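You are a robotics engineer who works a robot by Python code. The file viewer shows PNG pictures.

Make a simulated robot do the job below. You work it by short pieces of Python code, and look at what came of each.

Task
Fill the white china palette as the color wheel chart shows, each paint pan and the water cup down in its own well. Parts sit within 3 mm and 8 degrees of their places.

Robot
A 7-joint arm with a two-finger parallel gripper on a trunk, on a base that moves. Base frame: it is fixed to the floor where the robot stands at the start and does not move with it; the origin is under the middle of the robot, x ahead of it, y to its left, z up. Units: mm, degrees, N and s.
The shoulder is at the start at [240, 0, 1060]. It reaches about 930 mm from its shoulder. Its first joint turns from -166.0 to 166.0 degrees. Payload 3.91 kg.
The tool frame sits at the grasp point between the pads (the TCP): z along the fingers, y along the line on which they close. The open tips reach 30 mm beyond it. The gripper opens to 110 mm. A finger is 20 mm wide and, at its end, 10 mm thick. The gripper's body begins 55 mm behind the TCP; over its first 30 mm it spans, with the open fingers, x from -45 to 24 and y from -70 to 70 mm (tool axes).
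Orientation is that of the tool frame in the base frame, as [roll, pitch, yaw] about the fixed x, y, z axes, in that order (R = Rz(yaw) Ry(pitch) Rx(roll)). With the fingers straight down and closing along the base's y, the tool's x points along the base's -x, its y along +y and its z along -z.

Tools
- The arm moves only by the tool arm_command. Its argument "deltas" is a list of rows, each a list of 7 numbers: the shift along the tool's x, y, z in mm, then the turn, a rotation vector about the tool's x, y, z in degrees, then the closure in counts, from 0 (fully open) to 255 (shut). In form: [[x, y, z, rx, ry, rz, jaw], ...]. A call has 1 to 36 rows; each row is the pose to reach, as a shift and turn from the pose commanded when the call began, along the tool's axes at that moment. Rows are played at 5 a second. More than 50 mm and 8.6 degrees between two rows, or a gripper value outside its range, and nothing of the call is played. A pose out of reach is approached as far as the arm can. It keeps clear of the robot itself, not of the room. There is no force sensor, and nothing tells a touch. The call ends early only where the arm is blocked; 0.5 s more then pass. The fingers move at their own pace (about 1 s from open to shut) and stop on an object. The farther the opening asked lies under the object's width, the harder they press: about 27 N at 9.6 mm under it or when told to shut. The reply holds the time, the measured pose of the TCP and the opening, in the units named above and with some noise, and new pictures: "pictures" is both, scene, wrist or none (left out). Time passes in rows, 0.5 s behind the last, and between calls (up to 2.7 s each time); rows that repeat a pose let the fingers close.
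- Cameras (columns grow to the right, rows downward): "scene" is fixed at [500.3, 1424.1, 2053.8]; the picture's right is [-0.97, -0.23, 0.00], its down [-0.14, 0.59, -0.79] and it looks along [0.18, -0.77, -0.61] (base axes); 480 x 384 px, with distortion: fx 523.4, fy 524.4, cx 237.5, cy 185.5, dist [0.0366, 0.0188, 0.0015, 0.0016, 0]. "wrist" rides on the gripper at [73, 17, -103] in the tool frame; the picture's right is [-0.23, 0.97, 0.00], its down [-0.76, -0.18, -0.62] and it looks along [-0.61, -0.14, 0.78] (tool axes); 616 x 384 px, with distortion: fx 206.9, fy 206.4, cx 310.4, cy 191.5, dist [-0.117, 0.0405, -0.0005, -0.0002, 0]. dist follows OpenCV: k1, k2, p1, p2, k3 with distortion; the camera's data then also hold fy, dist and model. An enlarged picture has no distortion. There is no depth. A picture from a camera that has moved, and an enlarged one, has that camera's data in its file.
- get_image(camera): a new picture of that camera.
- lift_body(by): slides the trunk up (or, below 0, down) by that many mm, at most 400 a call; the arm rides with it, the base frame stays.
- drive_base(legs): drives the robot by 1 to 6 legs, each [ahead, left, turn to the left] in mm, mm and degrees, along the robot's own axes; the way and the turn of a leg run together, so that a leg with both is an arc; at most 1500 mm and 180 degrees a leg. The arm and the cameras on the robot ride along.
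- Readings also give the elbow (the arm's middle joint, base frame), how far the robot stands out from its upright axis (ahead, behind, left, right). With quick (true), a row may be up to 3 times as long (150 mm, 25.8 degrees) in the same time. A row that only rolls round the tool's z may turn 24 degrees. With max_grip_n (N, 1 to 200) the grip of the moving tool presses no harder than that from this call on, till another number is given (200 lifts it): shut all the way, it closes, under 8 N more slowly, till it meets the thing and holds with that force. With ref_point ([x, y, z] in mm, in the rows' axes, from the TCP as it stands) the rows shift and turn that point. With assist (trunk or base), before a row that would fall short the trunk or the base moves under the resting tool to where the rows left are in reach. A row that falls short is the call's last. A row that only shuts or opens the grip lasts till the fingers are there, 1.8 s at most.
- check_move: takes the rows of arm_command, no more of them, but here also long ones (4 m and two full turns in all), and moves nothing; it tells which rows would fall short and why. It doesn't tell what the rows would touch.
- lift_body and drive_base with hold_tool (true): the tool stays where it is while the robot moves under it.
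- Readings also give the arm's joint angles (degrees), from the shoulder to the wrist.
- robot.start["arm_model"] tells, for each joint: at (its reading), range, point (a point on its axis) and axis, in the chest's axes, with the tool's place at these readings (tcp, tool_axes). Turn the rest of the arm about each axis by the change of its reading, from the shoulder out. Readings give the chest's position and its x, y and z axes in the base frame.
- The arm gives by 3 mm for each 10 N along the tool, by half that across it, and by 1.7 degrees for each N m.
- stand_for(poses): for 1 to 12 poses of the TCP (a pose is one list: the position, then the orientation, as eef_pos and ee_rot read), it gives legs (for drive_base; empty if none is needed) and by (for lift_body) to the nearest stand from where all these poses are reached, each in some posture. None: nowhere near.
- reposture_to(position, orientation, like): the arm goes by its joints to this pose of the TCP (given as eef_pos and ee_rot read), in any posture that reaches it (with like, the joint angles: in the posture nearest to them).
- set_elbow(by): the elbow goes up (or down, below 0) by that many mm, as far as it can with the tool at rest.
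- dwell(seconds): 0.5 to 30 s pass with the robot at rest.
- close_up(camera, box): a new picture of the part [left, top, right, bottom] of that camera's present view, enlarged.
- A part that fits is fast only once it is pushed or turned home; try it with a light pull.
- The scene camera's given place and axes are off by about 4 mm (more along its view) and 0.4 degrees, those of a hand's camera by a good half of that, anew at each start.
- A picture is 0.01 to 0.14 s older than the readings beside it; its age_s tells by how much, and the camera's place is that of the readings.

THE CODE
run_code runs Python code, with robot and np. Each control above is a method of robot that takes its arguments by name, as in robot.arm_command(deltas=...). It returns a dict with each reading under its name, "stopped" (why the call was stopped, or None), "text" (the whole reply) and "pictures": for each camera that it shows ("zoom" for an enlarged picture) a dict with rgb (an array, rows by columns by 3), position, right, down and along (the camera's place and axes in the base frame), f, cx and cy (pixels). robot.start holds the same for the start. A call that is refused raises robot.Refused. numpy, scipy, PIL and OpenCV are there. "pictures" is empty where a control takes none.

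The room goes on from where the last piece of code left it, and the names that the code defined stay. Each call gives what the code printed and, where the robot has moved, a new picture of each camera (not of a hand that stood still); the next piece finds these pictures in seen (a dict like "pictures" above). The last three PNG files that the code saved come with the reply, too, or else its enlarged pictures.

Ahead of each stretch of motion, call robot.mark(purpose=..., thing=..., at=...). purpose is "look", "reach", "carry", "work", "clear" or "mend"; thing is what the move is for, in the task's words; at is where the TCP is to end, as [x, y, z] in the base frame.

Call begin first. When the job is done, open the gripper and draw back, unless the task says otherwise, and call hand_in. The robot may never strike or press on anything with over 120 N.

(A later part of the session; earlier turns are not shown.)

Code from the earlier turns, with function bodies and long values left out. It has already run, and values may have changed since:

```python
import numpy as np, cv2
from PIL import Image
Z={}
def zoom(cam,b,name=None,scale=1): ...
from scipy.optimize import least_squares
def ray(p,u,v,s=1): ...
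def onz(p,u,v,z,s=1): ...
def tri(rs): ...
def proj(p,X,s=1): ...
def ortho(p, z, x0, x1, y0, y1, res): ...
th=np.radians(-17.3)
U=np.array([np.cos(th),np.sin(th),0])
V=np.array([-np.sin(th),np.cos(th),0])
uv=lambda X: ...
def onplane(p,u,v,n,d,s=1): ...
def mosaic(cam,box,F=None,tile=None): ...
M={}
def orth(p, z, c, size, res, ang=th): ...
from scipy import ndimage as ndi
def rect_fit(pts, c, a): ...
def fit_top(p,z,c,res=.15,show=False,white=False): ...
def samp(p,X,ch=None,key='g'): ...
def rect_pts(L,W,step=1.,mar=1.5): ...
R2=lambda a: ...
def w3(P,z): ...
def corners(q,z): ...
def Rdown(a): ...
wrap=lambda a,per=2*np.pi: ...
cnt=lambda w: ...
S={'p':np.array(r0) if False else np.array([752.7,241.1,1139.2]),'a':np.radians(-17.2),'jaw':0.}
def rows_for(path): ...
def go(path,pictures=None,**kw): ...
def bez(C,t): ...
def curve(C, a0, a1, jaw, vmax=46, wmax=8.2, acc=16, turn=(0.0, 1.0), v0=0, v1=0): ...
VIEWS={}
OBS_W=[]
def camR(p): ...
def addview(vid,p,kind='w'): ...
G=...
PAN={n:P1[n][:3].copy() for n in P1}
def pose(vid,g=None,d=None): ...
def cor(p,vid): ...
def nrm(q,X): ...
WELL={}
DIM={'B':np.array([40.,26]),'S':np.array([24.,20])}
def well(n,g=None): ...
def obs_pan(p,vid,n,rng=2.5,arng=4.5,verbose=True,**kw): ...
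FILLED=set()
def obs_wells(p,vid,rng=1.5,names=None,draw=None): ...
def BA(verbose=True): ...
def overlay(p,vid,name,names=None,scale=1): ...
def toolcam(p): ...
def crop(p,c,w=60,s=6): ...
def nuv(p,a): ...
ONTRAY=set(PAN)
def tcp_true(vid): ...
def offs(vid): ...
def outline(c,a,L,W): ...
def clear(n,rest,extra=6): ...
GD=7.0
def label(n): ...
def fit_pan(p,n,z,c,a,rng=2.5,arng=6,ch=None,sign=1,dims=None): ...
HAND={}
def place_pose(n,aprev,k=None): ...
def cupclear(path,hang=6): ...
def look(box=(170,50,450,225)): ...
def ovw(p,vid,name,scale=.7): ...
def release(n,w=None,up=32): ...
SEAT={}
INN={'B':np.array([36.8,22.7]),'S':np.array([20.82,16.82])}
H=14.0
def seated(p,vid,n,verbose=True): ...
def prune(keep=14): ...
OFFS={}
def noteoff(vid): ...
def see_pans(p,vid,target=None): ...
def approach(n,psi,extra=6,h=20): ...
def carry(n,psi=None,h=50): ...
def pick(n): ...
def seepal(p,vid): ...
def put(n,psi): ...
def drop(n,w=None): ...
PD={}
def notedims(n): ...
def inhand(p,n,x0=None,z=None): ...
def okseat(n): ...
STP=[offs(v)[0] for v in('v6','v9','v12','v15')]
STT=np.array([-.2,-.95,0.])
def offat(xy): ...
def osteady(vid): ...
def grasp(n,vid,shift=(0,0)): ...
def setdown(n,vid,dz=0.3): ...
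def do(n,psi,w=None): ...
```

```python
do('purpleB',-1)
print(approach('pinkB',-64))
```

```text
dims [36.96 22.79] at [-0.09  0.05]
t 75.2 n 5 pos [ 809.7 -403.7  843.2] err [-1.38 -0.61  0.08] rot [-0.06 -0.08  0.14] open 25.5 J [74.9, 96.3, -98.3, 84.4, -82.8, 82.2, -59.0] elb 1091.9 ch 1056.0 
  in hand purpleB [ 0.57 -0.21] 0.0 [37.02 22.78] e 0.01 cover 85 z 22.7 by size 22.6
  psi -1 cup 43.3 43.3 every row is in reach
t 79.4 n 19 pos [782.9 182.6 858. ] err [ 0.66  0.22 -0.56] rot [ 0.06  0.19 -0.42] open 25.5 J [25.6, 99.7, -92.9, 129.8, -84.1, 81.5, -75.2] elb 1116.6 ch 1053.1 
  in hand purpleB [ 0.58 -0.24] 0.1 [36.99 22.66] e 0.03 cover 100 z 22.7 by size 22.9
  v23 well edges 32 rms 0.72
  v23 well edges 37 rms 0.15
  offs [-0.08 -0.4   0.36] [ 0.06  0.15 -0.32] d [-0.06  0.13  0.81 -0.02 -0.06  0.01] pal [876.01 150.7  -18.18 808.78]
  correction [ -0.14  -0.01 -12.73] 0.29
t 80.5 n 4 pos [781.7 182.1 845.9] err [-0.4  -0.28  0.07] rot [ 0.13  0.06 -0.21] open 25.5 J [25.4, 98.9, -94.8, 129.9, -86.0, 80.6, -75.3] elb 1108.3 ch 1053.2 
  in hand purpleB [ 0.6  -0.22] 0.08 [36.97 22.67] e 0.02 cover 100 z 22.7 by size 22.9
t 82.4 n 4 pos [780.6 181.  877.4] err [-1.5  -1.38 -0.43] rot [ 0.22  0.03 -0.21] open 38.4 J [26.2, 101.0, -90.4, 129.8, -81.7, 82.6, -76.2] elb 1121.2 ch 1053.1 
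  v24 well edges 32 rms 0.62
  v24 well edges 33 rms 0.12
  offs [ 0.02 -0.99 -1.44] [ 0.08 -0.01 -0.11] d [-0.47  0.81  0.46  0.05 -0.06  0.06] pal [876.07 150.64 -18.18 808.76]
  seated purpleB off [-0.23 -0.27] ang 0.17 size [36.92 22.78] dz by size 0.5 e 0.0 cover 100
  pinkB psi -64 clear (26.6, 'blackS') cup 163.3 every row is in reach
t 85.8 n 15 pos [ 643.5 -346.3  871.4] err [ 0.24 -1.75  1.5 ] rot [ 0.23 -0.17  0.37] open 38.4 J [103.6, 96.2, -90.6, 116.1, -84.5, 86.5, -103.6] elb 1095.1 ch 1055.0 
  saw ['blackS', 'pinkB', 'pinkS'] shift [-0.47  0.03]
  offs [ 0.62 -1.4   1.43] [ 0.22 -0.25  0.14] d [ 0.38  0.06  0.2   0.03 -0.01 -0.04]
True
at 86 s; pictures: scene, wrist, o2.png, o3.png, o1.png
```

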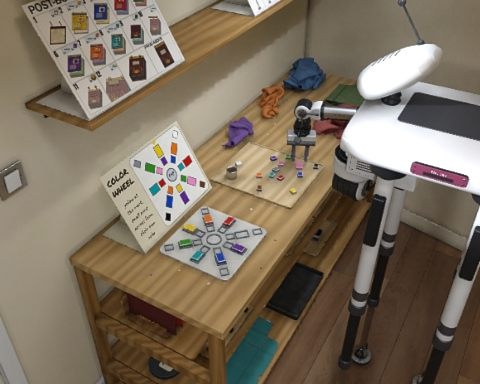

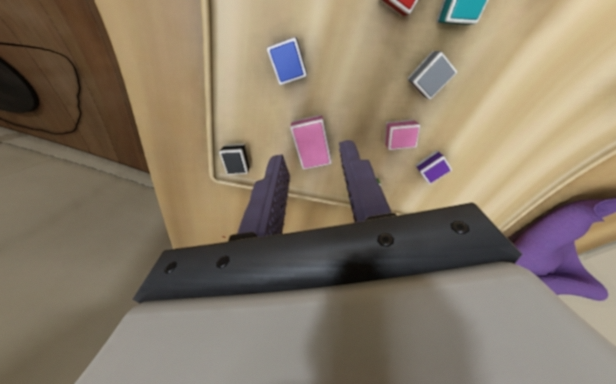

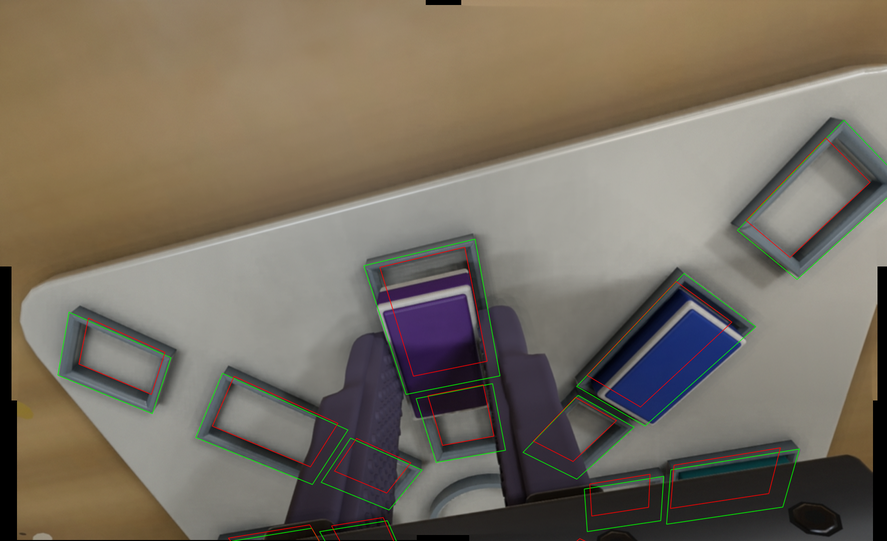

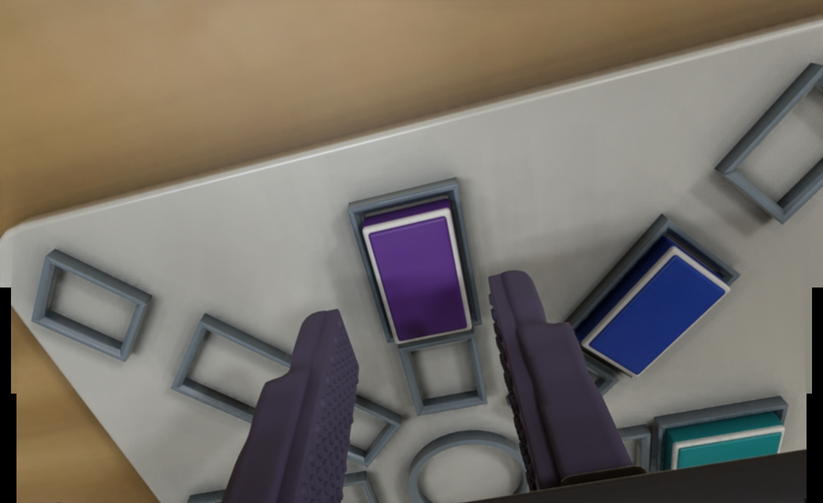

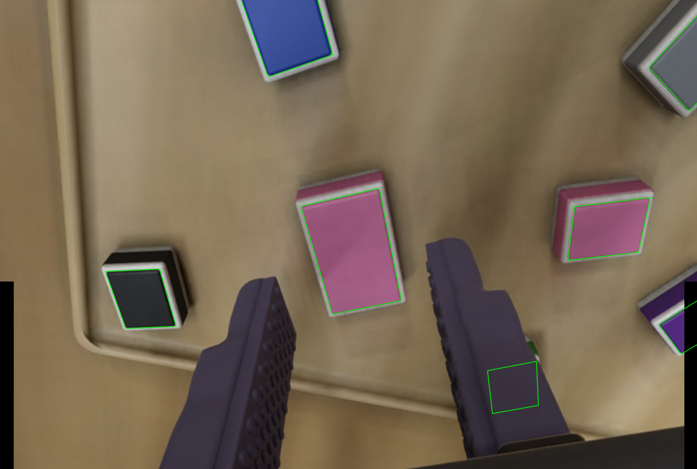

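```python
do('pinkB',-136)
print(approach('greyS',-113))
```

```text
dims [37.04 22.9 ] at [ 0.  -0.1]
t 87.7 n 5 pos [ 641.2 -345.   841.8] err [-1.73 -0.51 -0.63] rot [ 0.13 -0.18 -0.31] open 25.6 J [103.6, 94.3, -93.9, 116.6, -87.7, 84.4, -102.6] elb 1080.8 ch 1055.1 
  in hand pinkB [-0.69 -0.18] -0.19 [37.15 22.89] e 0.02 cover 100 z 22.4 by size 22.2
  psi -136 cup 153.5 153.5 every row is in reach
t 91.2 n 15 pos [786.8 104.  856.8] err [-1.21 -2.26 -1.96] rot [ 0.22  0.22 -0.02] open 25.3 J [38.6, 107.6, -96.4, 132.9, -80.9, 73.4, 48.1] elb 1159.5 ch 1054.0 
  in hand pinkB [-0.69 -0.19] -0.26 [37.1  22.81] e 0.02 cover 91 z 22.4 by size 22.5
  v26 well edges 8 rms 0.94
  v26 well edges 8 rms 0.42
  offs [-2.16 -1.39 -0.06] [0.19 0.24 0.54] d [-0.36 -0.04  0.26  0.    0.01  0.64] pal [876.   150.71 -18.19 808.64]
Traceback (most recent call last):
  File "code39", line 1, in <module>
    do('pinkB',-136)
    ~~^^^^^^^^^^^^^^
  File "code35", line 26, in do
    notedims(n);pick(n);put(n,psi);drop(n,w);STP.append(offs(S['vid'])[0]);okseat(n)
                        ~~~^^^^^^^
  File "code30", line 82, in put
    assert ok and HAND['ok'],'check the hover'
           ^^^^^^^^^^^^^^^^^
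AssertionError: check the hover
at 91 s; pictures: scene, wrist, o2.png
```

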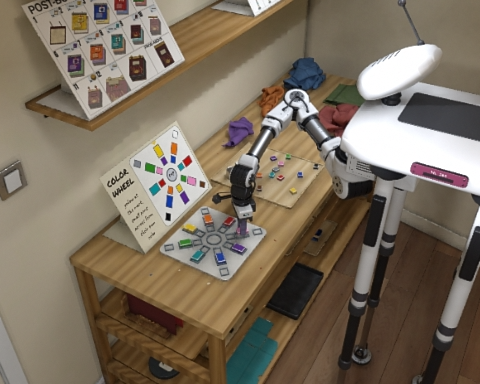

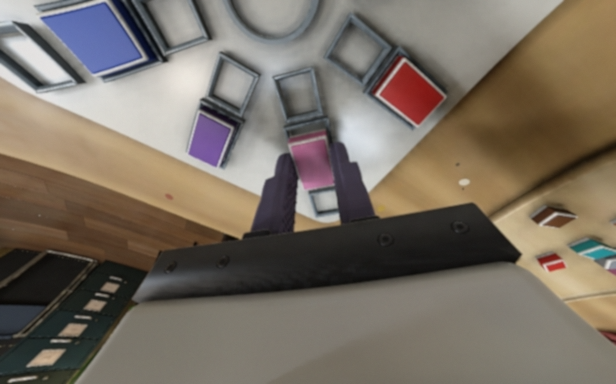

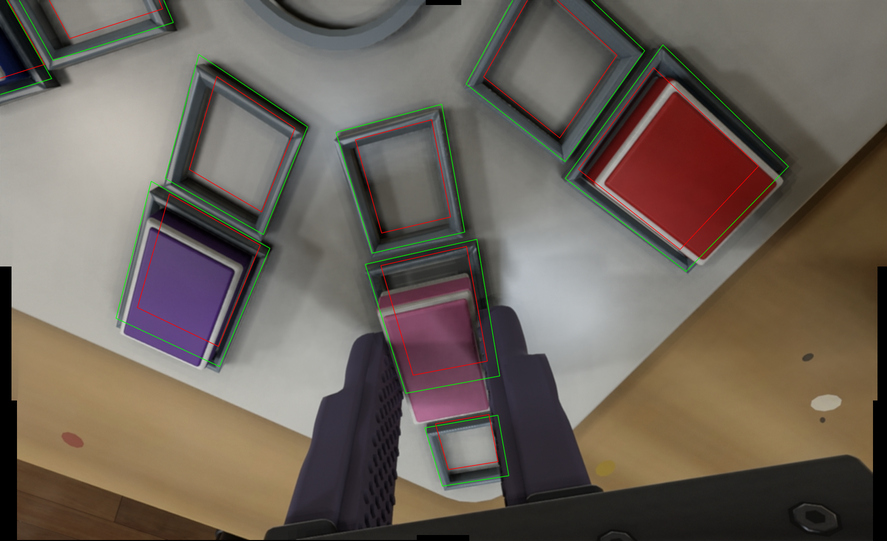

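```python
old=S['vid'];OBS_W[:]=[o for o in OBS_W if o[0]!=old];OFFS.pop(old,None)
for i in range(2):
    pp=zoom('wrist',[230,60,384,156]);print(pp['position'],pp['along']*100,pp['age_s'])
print(VIEWS[old]['t'])
p,vid=look((150,30,480,235));inhand(p,'pinkB',HAND['xy'][0]);print(seepal(p,vid));ovw(p,vid,'o2.png',.7)
```

```text
[859.7 121.9 961.2] [-60.86 -14.19 -78.07] 0.127
[859.7 121.9 961.2] [-60.86 -14.19 -78.07] 0.127
[859.7 121.9 961.2]
  in hand pinkB [-0.69 -0.21] -0.28 [37.08 22.79] e 0.02 cover 93 z 22.4 by size 22.6
  v27 well edges 7 rms 0.99
  v27 well edges 9 rms 0.42
  offs [-2.15 -1.38 -0.08] [0.19 0.24 0.55] d [-0.35 -0.04  0.24  0.    0.01  0.65] pal [876.   150.68 -18.19 808.62]
False
at 91 s; pictures: o2.png
```

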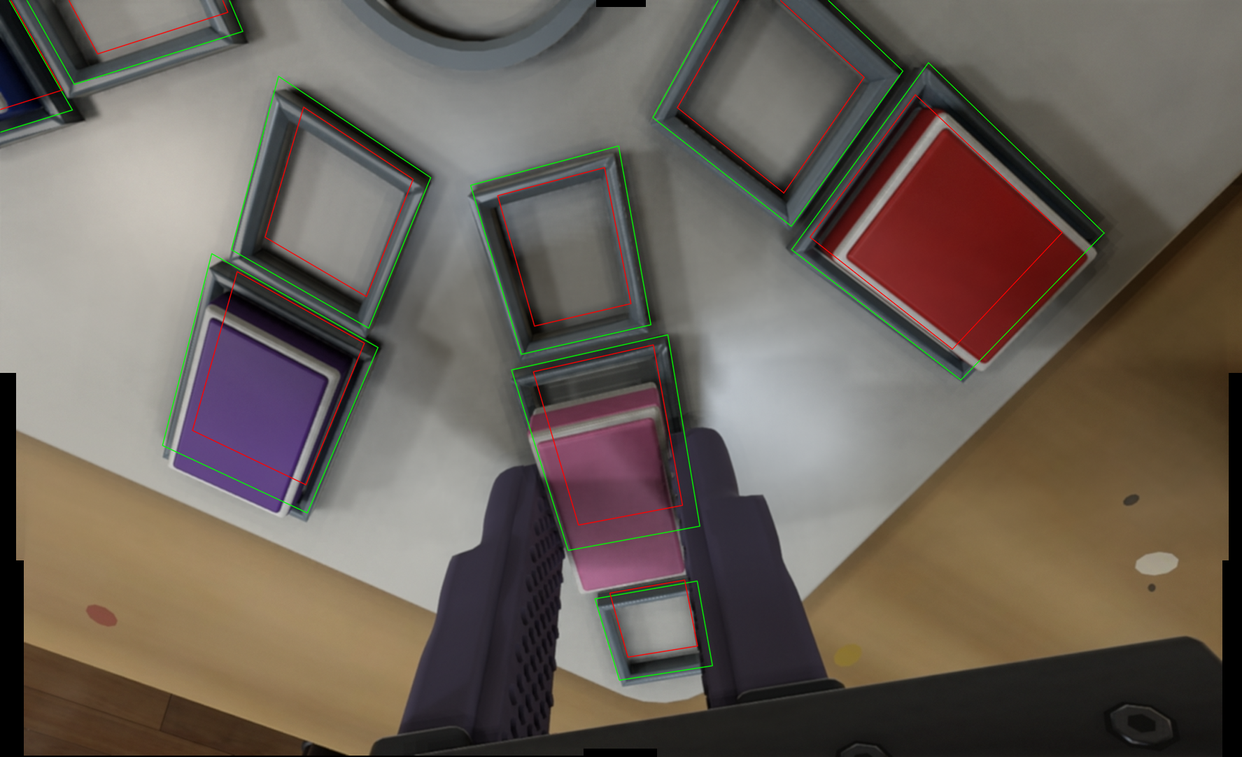

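```python
def obs_wells2(p,vid,rng=1.):
    q=cor(p,vid);z0=G['pal'][3];ci,co,h=G['wd'];out=[]
    for n in WELL:
        c,a=well(n);R=R2(a);D=DIM[n[-1]]
        if np.linalg.norm(c-q['position'][:2])>190:continue
        for N in [(1,0),(-1,0),(0,1),(0,-1)]:
            N=np.array(N,float);T=np.array([-N[1],N[0]]);Nw=R@N;Tw=R@T
            for typ in ('out','in'):
                half=(np.abs(N)@D+(co if typ=='out' else ci))/2
                d=(q['position'][:2]-c-half*Nw)@Nw/(q['position'][2]-z0)
                if typ=='in' and (d>-.03 or n in FILLED):continue
                if typ=='out' and ((WELL[n][1]==0 and N[0]==1) or (WELL[n][1]==1 and N[0]==-1)):continue
                if typ=='out' and n in FILLED and d<-.3:continue
                top=typ=='out' and d<0;z=z0+h*top;ln=np.abs(T)@D/2-3;sg=1 if typ=='out' else -1
                for seg in (np.linspace(-ln,-.5,10),np.linspace(.5,ln,10)):
                    Pw=c+half*Nw+seg[:,None]*Tw;ts=np.arange(-rng-.6,rng+.61,.05)
                    X=w3(Pw[:,None]+sg*ts[None,:,None]*Nw,z)
                    if ((X-q['position'])@q['along']).min()<20:continue
                    v=samp(q,X)
                    if not np.isfinite(v).all() or v.sum(2).min()==0:continue
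                    m=v.mean(0);dd=ndi.gaussian_filter1d(m[:,0],3,order=1,mode='nearest');i=12+np.argmax(dd[12:-12])
                    if i<=12 or i>=len(ts)-13:continue
                    lo,hi=m[i-10],m[i+10]
                    if not(hi[0]-lo[0]>10 and lo[2]>lo[0]*.93 and lo[2]<lo[0]*1.7 and lo[1]>lo[0]*.99 and abs(hi[0]/hi[2]-1.03)<.15 and v[:,i+10,0].std()<9 and v[:,i-10,0].std()<9):continue
                    w=np.clip(dd-.7*dd[i],0,None)*(np.abs(np.arange(len(ts))-i)<12);t=(w*ts).sum()/w.sum()
                    E=w3(Pw.mean(0)+sg*t*Nw,z)
                    out.append((nrm(q,E),z,Nw,(c+half*Nw)@Nw,.15))
    return out
def obs_placed(p,vid,rng=3.6,skip=()):
    q=cor(p,vid);z=G['pal'][3]+H;h,w=p['rgb'].shape[:2];out=[];ns=[]
    for n in SEAT:
        if n in skip or n in('whiteS','cup'):continue
        c,a=well(n);c=c+R2(a)@SEAT[n][0];X=corners(np.r_[c,a,INN[n[-1]]+2],z)
        if ((X-q['position'])@q['along']).min()<20:continue
        u=proj(q,X)
        if u.min()<0 or u[:,0].max()>w or u[:,1].max()>h:continue
        r,e,cv=fit_pan(q,n,z,c,a,rng,1.5)
        if e<.05 and cv>55 and np.abs(r[3:]/INN[n[-1]]-1).max()<.04:
            ns.append(n)
            for Y,X in zip(corners(r,z),corners(np.r_[c,a+np.radians(SEAT[n][1]),INN[n[-1]]*1.002],z)):
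                for Nw in np.eye(2):out.append((nrm(q,Y),z,Nw,X[:2]@Nw,.3))
    return out,ns
def solve_view(vid,obs):
    u=np.array([[*o[0],1] for o in obs]);z=np.array([o[1] for o in obs]);N=np.array([o[2] for o in obs]);b=np.array([o[3] for o in obs]);sg=np.array([o[4] for o in obs])
    def fr(d):
        R,t=pose(vid,d=d);r=u@R.T;E=t[:2]+r[:,:2]*((z-t[2])/r[:,2])[:,None];return (E*N).sum(1)-b
    s=least_squares(lambda d:np.r_[fr(d)/sg,d/[1,1,1,.15,.15,.25]],VIEWS[vid]['d'],loss='cauchy',f_scale=2.)
    VIEWS[vid]['d']=s.x;return fr(s.x)
def seepal(p,vid,skip=()):
    VIEWS[vid]['d']=np.zeros(6);OBS_W[:]=[o for o in OBS_W if o[0]!=vid]
    op,ns=obs_placed(p,vid,skip=skip)
    if op:solve_view(vid,op)
    ow=obs_wells2(p,vid,1.2 if op else 2.2)
    if len(ow)+len(op)<4:print('  too few landmarks');return False
    solve_view(vid,op+ow);ow=obs_wells2(p,vid,.7);r=solve_view(vid,op+ow);k=int((np.abs(r[len(op):])<.3).sum())
    print('  landmarks',ns,'edges',k,'/',len(ow),'med',round(float(np.median(np.abs(r))),2),'offs',offs(vid)[0],np.degrees(offs(vid)[1]),'d',VIEWS[vid]['d'])
    return k+3*len(ns)>=10 and np.median(np.abs(r))<.2 and np.abs(VIEWS[vid]['d'][:3]).max()<2.6
BA(False);print(G['pal'],G['zt'],G['he'])
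print(seepal(p,vid));ovw(p,vid,'o2.png',.7)
```

```text
[876.   150.68  -0.32 808.62] [819.74] [ 0.09 -2.11  2.26  0.02  0.08  0.02]
  landmarks ['redB', 'purpleB'] edges 16 / 20 med 0.06 offs [-1.3  -1.16 -1.85] [0.26 0.18 0.01] d [ 0.46  0.15 -1.53  0.08 -0.05  0.11]
True
at 91 s; pictures: o2.png
```

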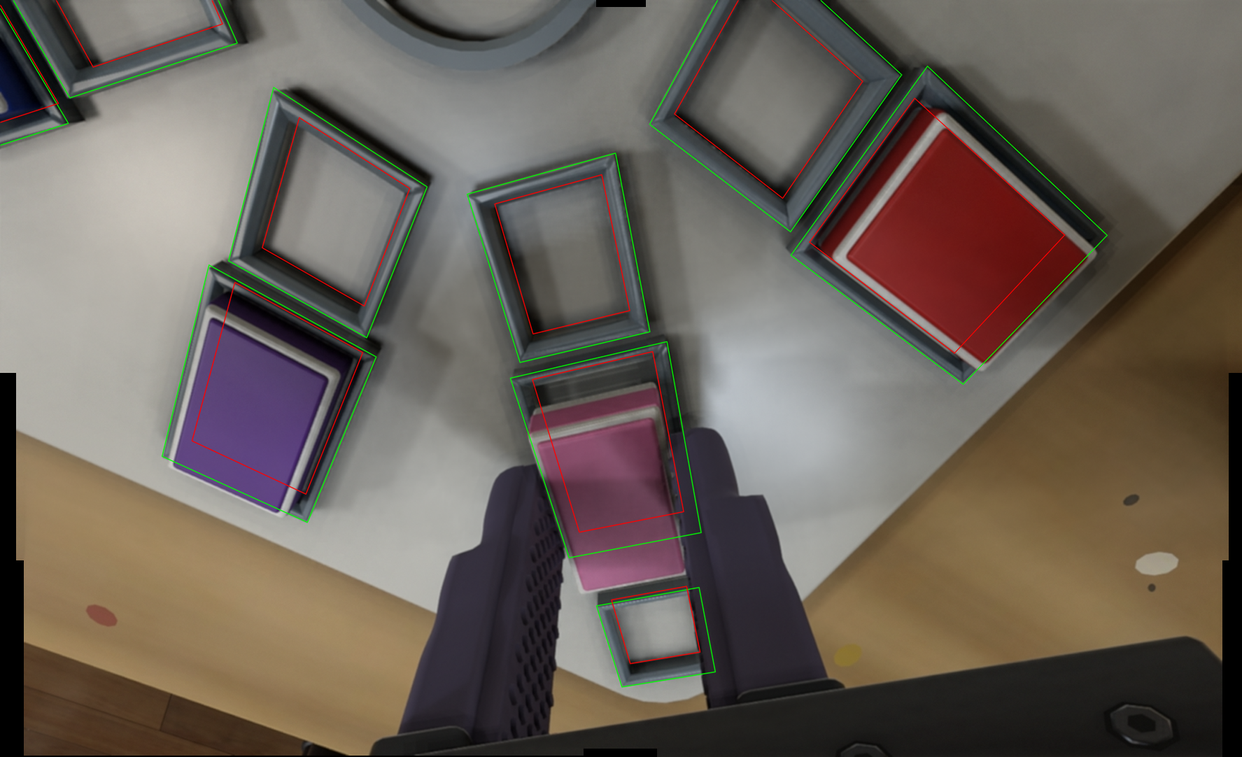

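```python
def see_pans(p,vid,target=None):
    z=G['zt'][0];h,w=p['rgb'].shape[:2];q=cor(p,vid);got={}
    for n in sorted(ONTRAY):
        X=corners(np.r_[PAN[n],INN[n[-1]]+2],z)
        if ((X-q['position'])@q['along']).min()<20:continue
        u=proj(q,X)
        if u.min()<0 or u[:,0].max()>w or u[:,1].max()>h or n=='whiteS':continue
        r,e,cv=fit_pan(q,n,z,PAN[n][:2],PAN[n][2],3.2,3)
        if e<.05 and cv>55 and np.abs(r[3:]/INN[n[-1]]-1).max()<.04:got[n]=r
    if not got:return got
    D=np.array([got[n][:2]-PAN[n][:2] for n in got]);m=np.median(D,0);obs=[];cs={}
    for n,d in zip(list(got),D):
        cs[n]=nrm(q,corners(got[n],z))
        if np.linalg.norm(d-m)>1.5 or abs(np.degrees(got[n][2]-PAN[n][2]))>1.5:print('  MOVED',n,d);continue
        for u,X in zip(cs[n],corners(np.r_[PAN[n],INN[n[-1]]*1.002],z)):
            for Nw in np.eye(2):obs.append((u,z,Nw,X[:2]@Nw,.25))
    if obs:solve_view(vid,obs)
    if target in got:
        r,e,cv=fit_pan(cor(p,vid),target,z,got[target][:2]+VIEWS[vid]['d'][:2],got[target][2],2,1.5);print('  target moved by',r[:2]-PAN[target][:2]);PAN[target]=r[:3].copy()
    print('  saw',list(got),'shift',m)
    return got
def approach(n,psi,extra=6,h=20,shift=(0,0),mincl=1):
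    a=th+np.radians(psi);a+=wrap(PAN[n][2]-a,np.pi);W=DIM[n[-1]][1]
    cl=clear(n,ONTRAY,extra)
    t=np.r_[PAN[n][:2]+shift,G['zt'][0]+h+30]-offat(PAN[n][:2]);j=cnt(W+2*extra)
    for top in (20,35,50,65):
        C=[S['p'],S['p']+[0,0,top],t+[0,0,top+8],t]
        path=curve(C,S['a'],a,j,turn=(0,.97))
        if cupclear(path[:-2],0)>6:break
    ck=robot.check_move(deltas=rows_for(path))['text'];print(' ',n,'psi',round(np.degrees(a-th)),'clear',cl,'cup',cupclear(path,0),ck)
    assert 'every row' in ck and cl[0]>=mincl
    robot.mark(purpose='reach',thing=label(n),at=[round(float(x),1) for x in t-[0,0,h+GD]])
    go(path)
    p,vid=look((190,60,430,225));got=see_pans(p,vid,n)
    print('  offs',offs(vid)[0],np.degrees(offs(vid)[1]),'d',VIEWS[vid]['d'])
    overlay(p,vid,'o1.png',ONTRAY,.55)
    return n in got
def drop(n,w=None):
    setdown(n,S['vid'])
    x0=HAND['xy'].copy();pz=mosaic('wrist',[262,115,368,200],F=1000,tile=4);r=inhand(pz,n,x0[0]);S['dp']=pz
    assert np.linalg.norm(HAND['xy']-x0)<.6 and HAND['ok'],'slipped'
    release(n,w)
    p,vid=look((150,30,480,235));ok=seepal(p,vid);seated(p,vid,n)
    Image.fromarray(p['rgb']).resize((int(p['rgb'].shape[1]*.5),int(p['rgb'].shape[0]*.5)),Image.LANCZOS).save('o3.png')
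    assert ok,'view?'
STP[:]=[offs(v)[0] for v in('v6','v9','v12','v15','v18','v21','v24')];print(np.array(STP),np.mean(STP,0))
drop('pinkB');STP.append(offs(S['vid'])[0]);okseat('pinkB')
print(approach('greyS',-113))
```

```text
[[-0.03 -1.11 -0.4 ]
 [-0.63  0.07 -0.89]
 [-0.28  0.29 -0.32]
 [-0.54 -0.77 -0.38]
 [-0.05 -0.87 -0.31]
 [-0.99 -1.14 -0.31]
 [-0.03 -0.94 -1.47]] [-0.37 -0.64 -0.58]
  correction [  0.14   0.25 -12.47] -0.1
t 92.2 n 4 pos [786.4 106.8 846.2] err [-1.75  0.29 -0.09] rot [0.31 0.04 0.18] open 25.3 J [38.0, 106.9, -98.1, 132.9, -82.6, 72.6, 48.7] elb 1157.1 ch 1054.0 
  in hand pinkB [-0.72 -0.18] -0.22 [37.11 22.82] e 0.02 cover 85 z 22.4 by size 22.4
t 93.9 n 4 pos [786.2 106.6 878. ] err [-1.95  0.09 -0.29] rot [-0.27 -0.13  0.18] open 38.1 J [39.1, 109.3, -93.2, 132.9, -77.9, 74.9, 47.7] elb 1170.3 ch 1054.0 
  landmarks ['redB', 'purpleB'] edges 26 / 29 med 0.11 offs [-2.02 -0.53 -0.99] [-0.18 -0.16  0.15] d [ 0.35 -0.1  -1.14  0.09 -0.05 -0.02]
  seated pinkB off [ 0.45 -0.5 ] ang 0.1 size [36.98 22.88] dz by size 1.0 e 0.01 cover 100
  greyS psi -113 clear (11.7, 'tealS') cup 101.8 every row is in reach
t 96.8 n 12 pos [ 729.7 -297.8  869. ] err [-2.54  0.18 -0.74] rot [-0.07 -0.08 -0.26] open 32.2 J [89.7, 100.6, -93.9, 114.5, -82.0, 82.1, -42.6] elb 1117.8 ch 1054.0 
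  target moved by [-0.05 -0.06]
  saw ['greyS', 'purpleS', 'redS', 'tealS'] shift [-1.22 -0.32]
  offs [-2.49 -0.78 -1.02] [-0.05 -0.01 -0.23] d [ 1.3   0.36  0.34  0.   -0.05  0.03]
True
at 97 s; pictures: scene, wrist, o3.png, o1.png
```

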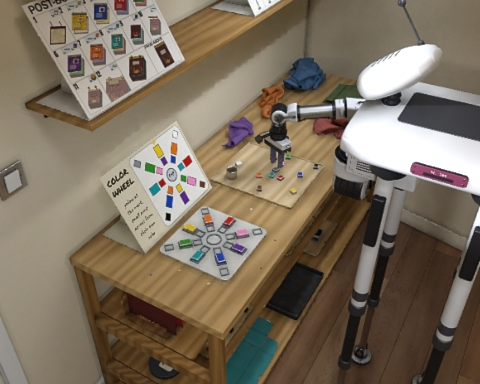

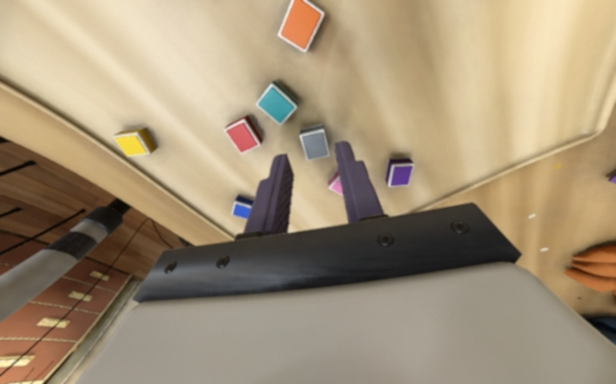

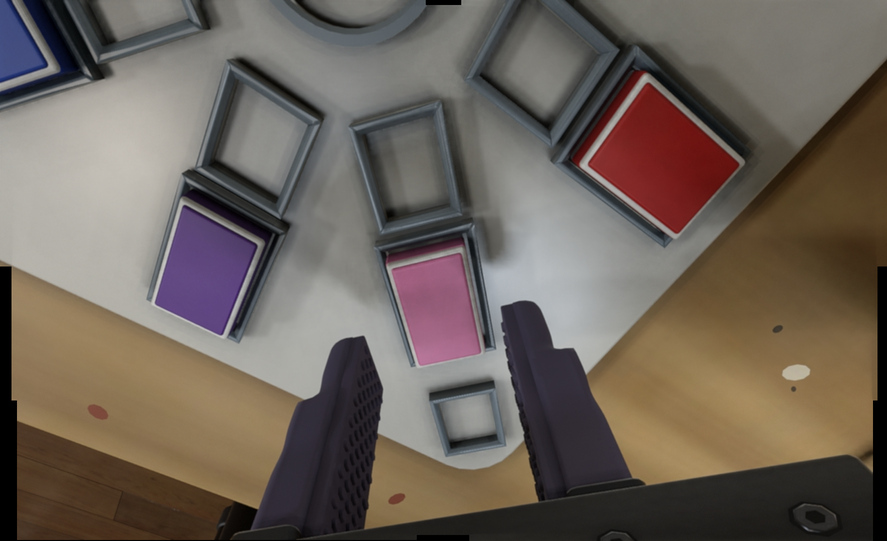

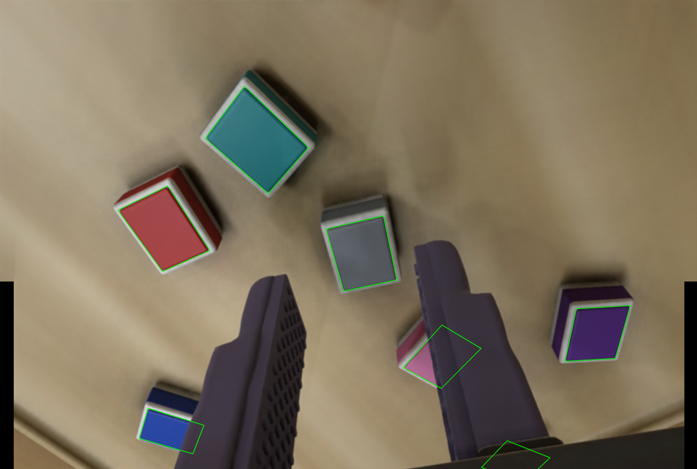

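```python
qs=cor(Z['sc'],'s');zT=802.5
cb=onz(qs,362,634,zT,2.5);cb2=onz(qs,529,471,zT,2.5);ct=onplane(qs,247,443,V,cb@V,2.5);print(uv(cb),uv(cb2),uv(ct))
k=2239/1492;print(uv(onz(cor(M['fing'],'v1'),955*k,366*k,zT)),uv(onz(cor(M['fing'],'v1'),388*k,458*k,zT)))
nC=np.cross(cb2-cb,ct-cb);nC/=np.linalg.norm(nC);nC*=-np.sign(nC@U)
BODY=np.array([[x,y,z] for x in(-45,24) for y in(-72,72) for z in(-55,-85)]+[[x,y,z] for x in(-70,45) for y in(-50,50) for z in(-95,-150)]+[[73+18+x,17+4+y,-103-22+z] for x in(-25,25) for y in(-25,25) for z in(-25,25)]+[[x,y,30] for x in(-10,10) for y in(-35,35)])
def chartclear(p,a):
    X=p+BODY@Rdown(a).T;return round(float(((X-cb)@nC).min()),1)
for n,psi in(('greyS',-136),('greyS',44),('whiteS',-46),('purpleS',-181),('pinkS',-136)):print(n,psi,chartclear(np.r_[well(n)[0],846],th+np.radians(psi)))
notedims('greyS');pick('greyS');Image.fromarray(S['gp']['rgb']).save('o1.png')
```

```text
[965.75 568.63 802.5 ] [961.04 152.86 802.5 ] [1110.88  568.63 1069.52]
[963.4  572.62 802.5 ] [958.47 150.12 802.5 ]
greyS -136 21.7
greyS 44 28.6
whiteS -46 29.2
purpleS -181 67.1
pinkS -136 82.9
  dims [21.06 16.9 ] at [-0. -0.]
t 99.2 n 5 pos [ 731.7 -298.6  843.5] err [-1.18 -0.51  0.45] rot [-0.06 -0.08 -0.05] open 19.4 J [89.0, 98.9, -96.7, 114.4, -84.6, 80.3, -42.4] elb 1106.7 ch 1054.0 
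  in hand greyS [-9.57 -0.15] 1.09 [20.82 16.62] e 1.11 cover 0 z 22.6 by size 22.4
Traceback (most recent call last):
  File "code43", line 9, in <module>
    notedims('greyS');pick('greyS');Image.fromarray(S['gp']['rgb']).save('o1.png')
                      ~~~~^^^^^^^^^
  File "code30", line 72, in pick
    assert abs(r['opening']-W+1)<1.6 and HAND['ok'],'grip?'
           ^^^^^^^^^^^^^^^^^^^^^^^^^^^^^^^^^^^^^^^^
AssertionError: grip?
at 99 s; pictures: scene, wrist, 400_zoom.png
```

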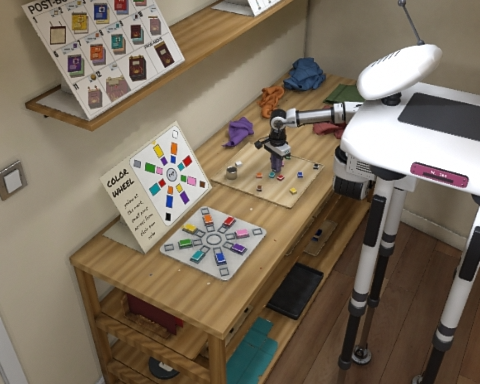

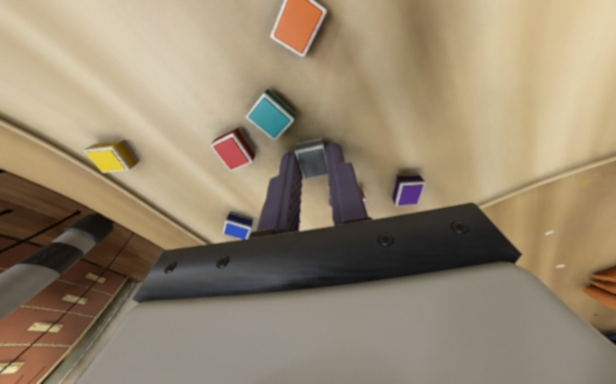

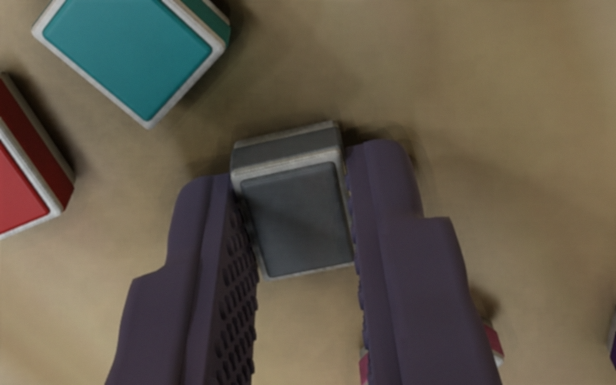

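```python
def inhand(p,n,x0=None,z=None):
    q=toolcam(p);z=(30-GD if x0 is None else HAND['z']) if z is None else z
    D=PD.get(n,INN[n[-1]]);zc=q['position'][2];L=D[0]
    col=np.nanmedian(samp(q,w3(np.random.RandomState(0).uniform(-3,3,(30,2)),z)),0);ch=int(np.argmin(col))
    xs=np.arange(-L/2-8,L/2+8,.05);ys=np.linspace(-6,6,25)
    def ends(z,x0):
        v=np.nan_to_num(samp(q,w3(np.stack(np.meshgrid(xs,ys),-1),z),ch));d=ndi.gaussian_filter1d(np.log(v+10),3,axis=1,order=1,mode='nearest');dm=d.mean(0)
        cs=np.arange(-4,4,.05) if x0 is None else x0+np.arange(-2,2,.05)
        mx=ndi.maximum_filter1d(dm,9);mn=ndi.maximum_filter1d(-dm,9)
        sc=np.minimum(np.interp(cs+L/2,xs,mx),np.interp(cs-L/2,xs,mn))+.3*(np.interp(cs+L/2,xs,mx)+np.interp(cs-L/2,xs,mn));c=cs[np.argmax(sc)]
        dl=ndi.gaussian_filter1d(v,3,axis=1,order=1,mode='nearest');out=[]
        for s in(1,-1):
            m=np.abs(xs-c-s*L/2)<.7;dd=s*dl[:,m];w=np.clip(dd-.6*dd.max(1,keepdims=True),0,None);e=(w*xs[m]).sum(1)/np.maximum(w.sum(1),1e-9)
            k=np.polyfit(ys,e,1);out.append((k[1],k[0],np.std(e-np.polyval(k,ys))))
        return np.array(out)
    o=ends(z,x0);zs=(z-zc)*L/(o[0,0]-o[1,0])+zc
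    if x0 is None and abs(zs-z)<3:z=.6*zs+.4*z;o=ends(z,None)
    x=o[:,0].mean();a=-np.arctan(o[:,1].mean())
    print('  in hand',n,'x',round(x,2),'ang',round(np.degrees(a),2),'len',round(o[0,0]-o[1,0],2),'rms',o[:,2],'z',round(z,1),'by size',round(zs,1))
    HAND.update(n=n,xy=np.array([x,-.15]),a=a*.5,z=z,ok=abs(zs-z)<2.2 and o[:,2].max()<.2 and abs(a)<.04)
pz=mosaic('wrist',[265,125,365,188]);inhand(pz,'greyS');print(HAND)
o,_=orth(toolcam(pz),HAND['z'],[0,0],40,.06,np.pi);Image.fromarray(o).save('o1.png')
```

```text
in hand greyS x 1.06 ang -0.37 len 21.08 rms [0.02 0.01] z 22.8 by size 22.7
{'n': 'greyS', 'xy': array([ 1.06, -0.15]), 'a': np.float64(-0.0032154403307182076), 'z': np.float64(22.814637073683237), 'ok': np.True_}
at 99 s; pictures: o1.png
```

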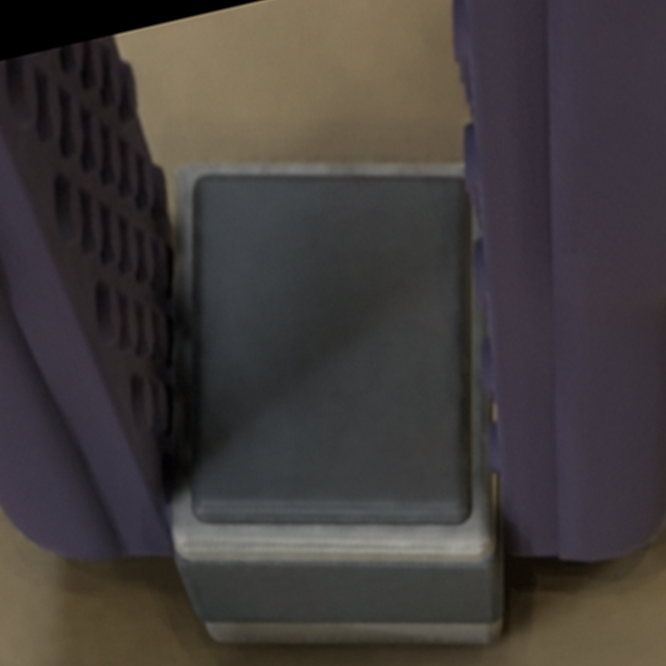

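```python
ONTRAY.discard('greyS')
put('greyS',-136);drop('greyS');STP.append(offs(S['vid'])[0]);okseat('greyS')
print(approach('pinkS',-160))
```

```text
psi -136 cup 57.2 57.2 every row is in reach
t 103.2 n 17 pos [1014.3  221.5  859.5] err [-0.55  0.49  0.62] rot [-0.04  0.09 -0.12] open 19.4 J [4.1, 99.3, -100.6, 78.5, -78.5, 81.7, 29.0] elb 1109.1 ch 1057.9 
  in hand greyS x 1.03 ang -0.32 len 21.01 rms [0.01 0.02] z 22.8 by size 23.1
  landmarks [] edges 5 / 5 med 0.02 offs [0.83 1.23 0.44] [-0.02  0.23 -0.22] d [ 0.92 -0.06  0.42 -0.05 -0.01  0.02]
Traceback (most recent call last):
  File "code45", line 2, in <module>
    put('greyS',-136);drop('greyS');STP.append(offs(S['vid'])[0]);okseat('greyS')
    ~~~^^^^^^^^^^^^^^
  File "code30", line 82, in put
    assert ok and HAND['ok'],'check the hover'
           ^^^^^^^^^^^^^^^^^
AssertionError: check the hover
at 103 s; pictures: scene, wrist, o2.png
```

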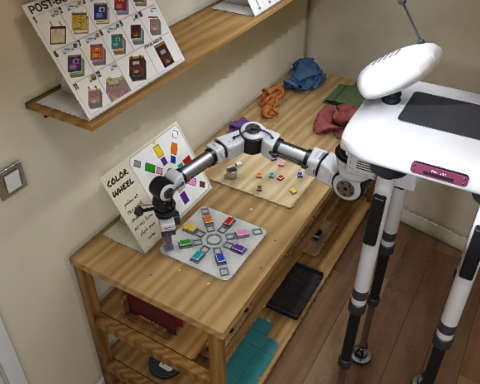

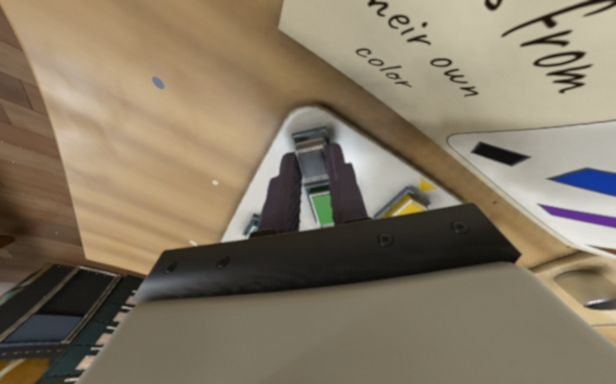

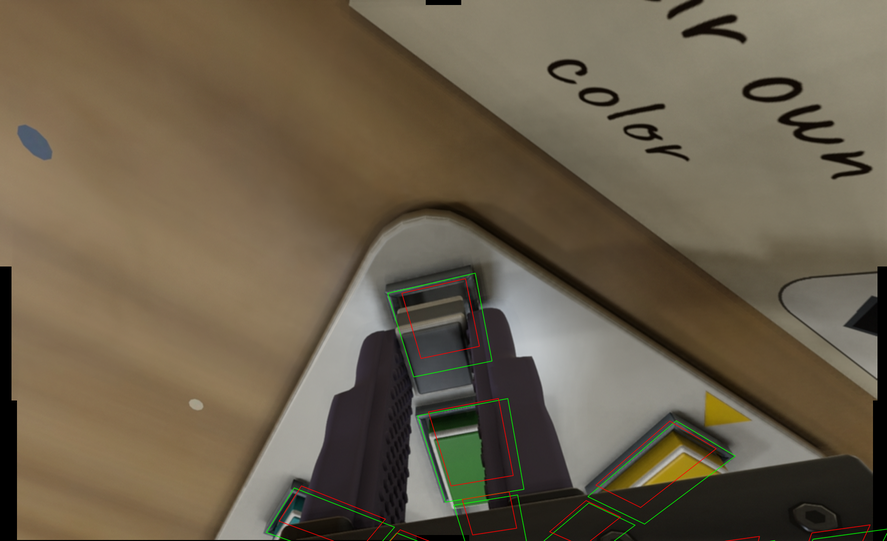

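```python
pz=mosaic('wrist',[265,115,365,235]);ovw(pz,S['vid'],'o1.png',1.3)
```

```text
at 103 s; pictures: o1.png
```

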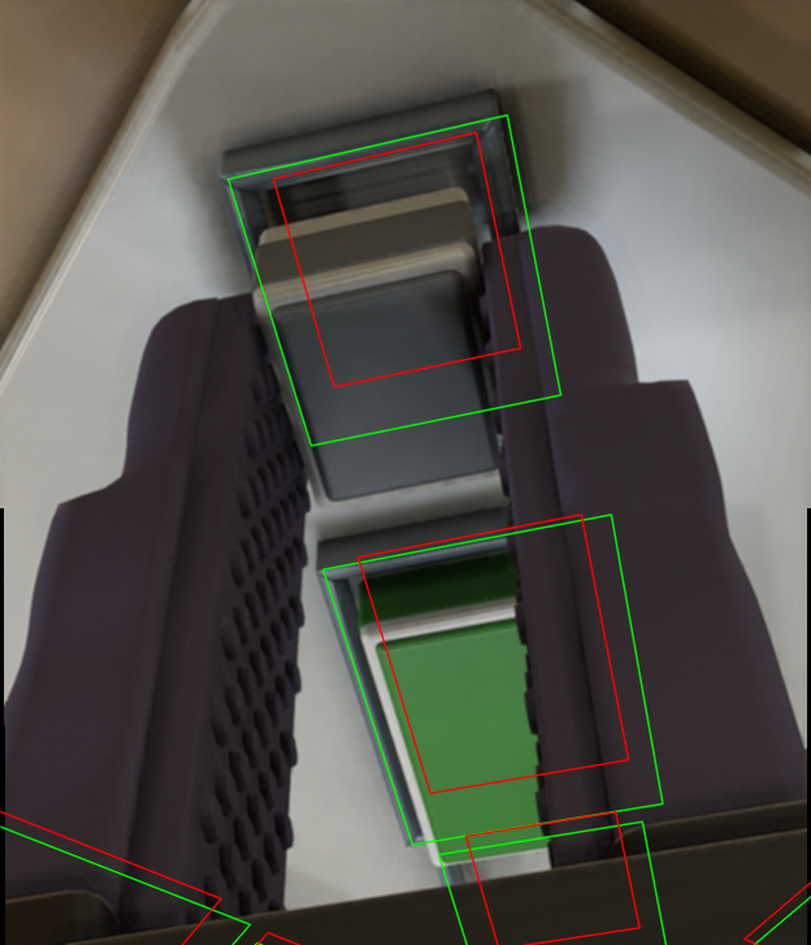

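```python
VIEWS[S['vid']]['d'][:2]+=.75*np.array([.45,-.89])
try: drop('greyS')
except AssertionError as e: print('halt',e)
print(SEAT.get('greyS'));ovw(S['pic'],S['vid'],'o2.png',.7)
```

```text
correction [ -0.5   -0.34 -12.83] 0.15
t 104.3 n 4 pos [1013.1  220.9  846.4] err [-1.25  0.23  0.35] rot [ 0.13 -0.04 -0.18] open 19.4 J [4.3, 98.4, -101.3, 79.0, -79.4, 80.5, 29.2] elb 1101.3 ch 1058.0 
  in hand greyS x 1.01 ang 0.06 len 21.09 rms [0.02 0.05] z 22.8 by size 22.6
t 105.8 n 4 pos [1013.5  219.2  878.2] err [-0.85 -1.47  0.15] rot [ 0.18 -0.13 -0.18] open 32.1 J [4.9, 100.9, -99.3, 79.4, -77.5, 82.8, 29.0] elb 1122.3 ch 1057.9 
  landmarks ['greenB'] edges 15 / 16 med 0.09 offs [-0.5  -2.45  0.1 ] [ 0.18 -0.12 -0.37] d [ 0.81 -1.24  0.17  0.06 -0.05 -0.14]
  seated greyS off [-0.34  0.17] ang -0.14 size [21.01 16.89] dz by size 1.0 e 0.0 cover 100
(array([-0.34,  0.17]), np.float64(-0.1427495528271157), np.float64(1.0216039269401025))
at 106 s; pictures: scene, wrist, o3.png, o2.png
```

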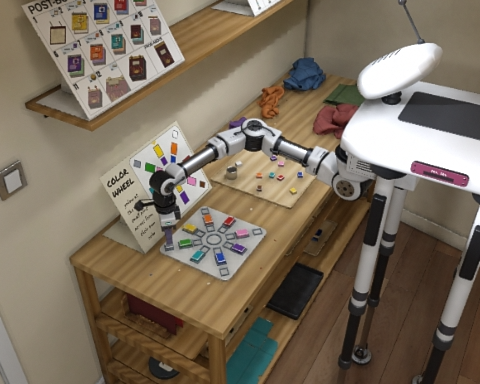

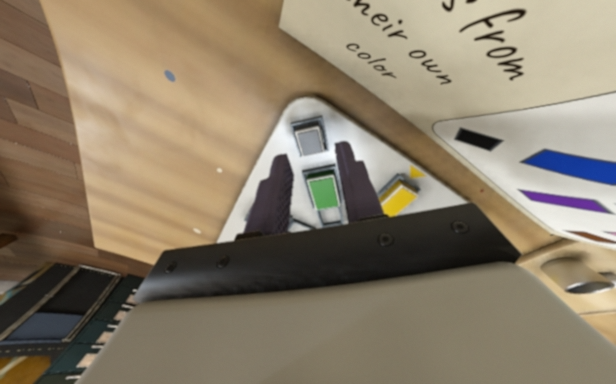

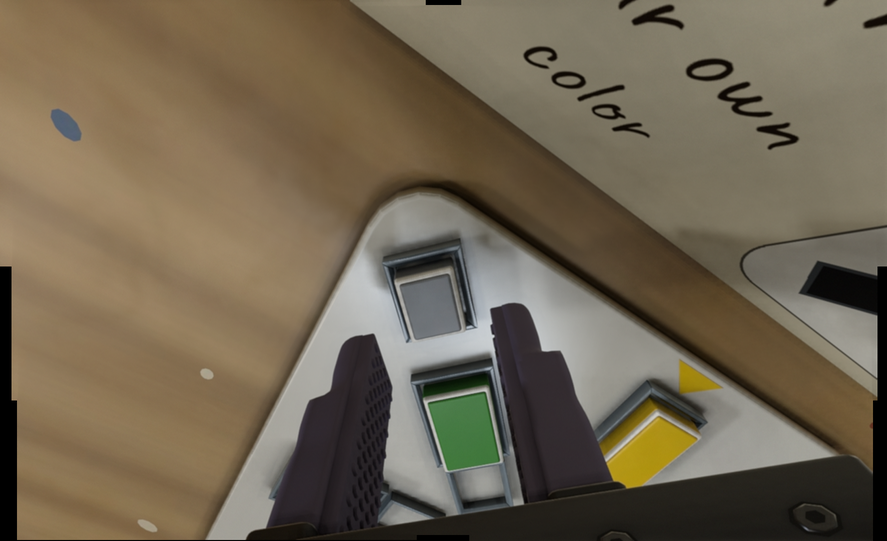

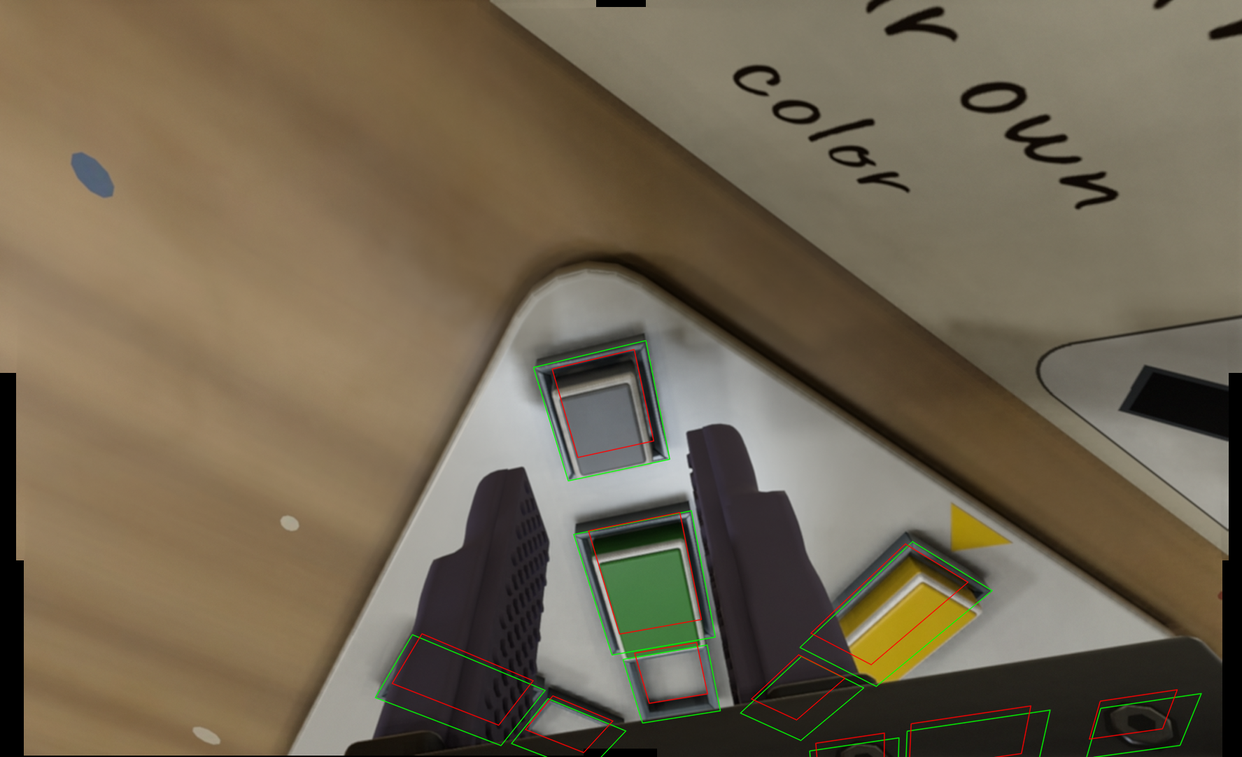

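```python
STP.append(offs(S['vid'])[0])
_go=go
def go(path,pictures=None,**kw):
    cc=min([chartclear(np.array(p),a) for p,a,_ in path if p@V>20]+[999]);assert cc>15,('chart',cc)
    return _go(path,pictures,**kw)
print(approach('pinkS',-160))
```

```text
pinkS psi -160 clear (12.8, 'purpleS') cup 51.8 every row is in reach
t 109.6 n 17 pos [ 715.  -343.3  868.8] err [-2.74 -0.88 -0.94] rot [-0.09 -0.2   0.04] open 32.1 J [91.6, 103.2, -96.7, 109.1, -79.5, 79.4, -4.2] elb 1136.1 ch 1055.1 
  target moved by [0.03 0.01]
  saw ['greenS', 'pinkS', 'purpleS', 'redS'] shift [-0.04  0.53]
  offs [-3.2  -1.17 -0.76] [ 0.02 -0.02 -0.02] d [-0.01 -0.63 -0.02  0.07 -0.03 -0.01]
True
at 110 s; pictures: scene, wrist, o1.png
```

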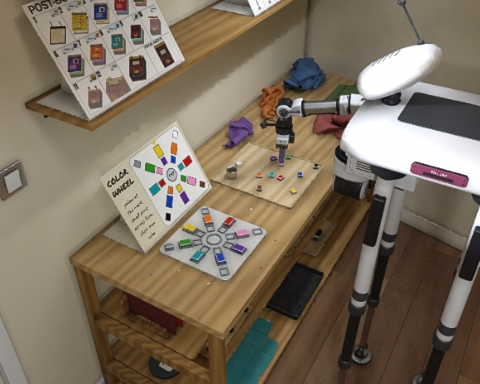

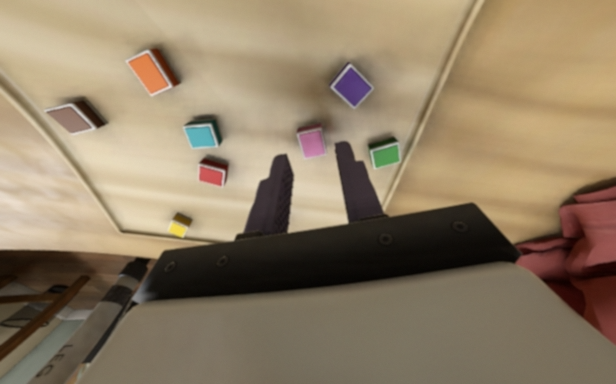

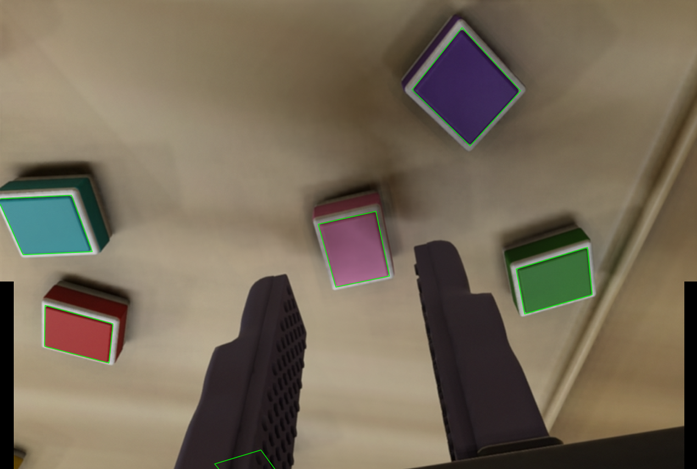

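```python
do('pinkS',-136)
print(approach('greenS',-63))
```

```text
dims [21.03 16.91] at [0. 0.]
t 111.9 n 5 pos [ 717.3 -343.3  841.8] err [-1.37 -0.96 -1.17] rot [-0.19 -0.21  0.04] open 19.3 J [90.7, 101.0, -98.9, 109.0, -82.4, 78.0, -3.3] elb 1116.2 ch 1054.0 
  in hand pinkS x 0.15 ang -0.81 len 21.63 rms [0.08 0.02] z 23.0 by size 19.6
Traceback (most recent call last):
  File "code49", line 1, in <module>
    do('pinkS',-136)
    ~~^^^^^^^^^^^^^^
  File "code35", line 26, in do
    notedims(n);pick(n);put(n,psi);drop(n,w);STP.append(offs(S['vid'])[0]);okseat(n)
                ~~~~^^^
  File "code30", line 72, in pick
    assert abs(r['opening']-W+1)<1.6 and HAND['ok'],'grip?'
           ^^^^^^^^^^^^^^^^^^^^^^^^^^^^^^^^^^^^^^^^
AssertionError: grip?
at 112 s; pictures: scene, wrist, 439_zoom.png
```

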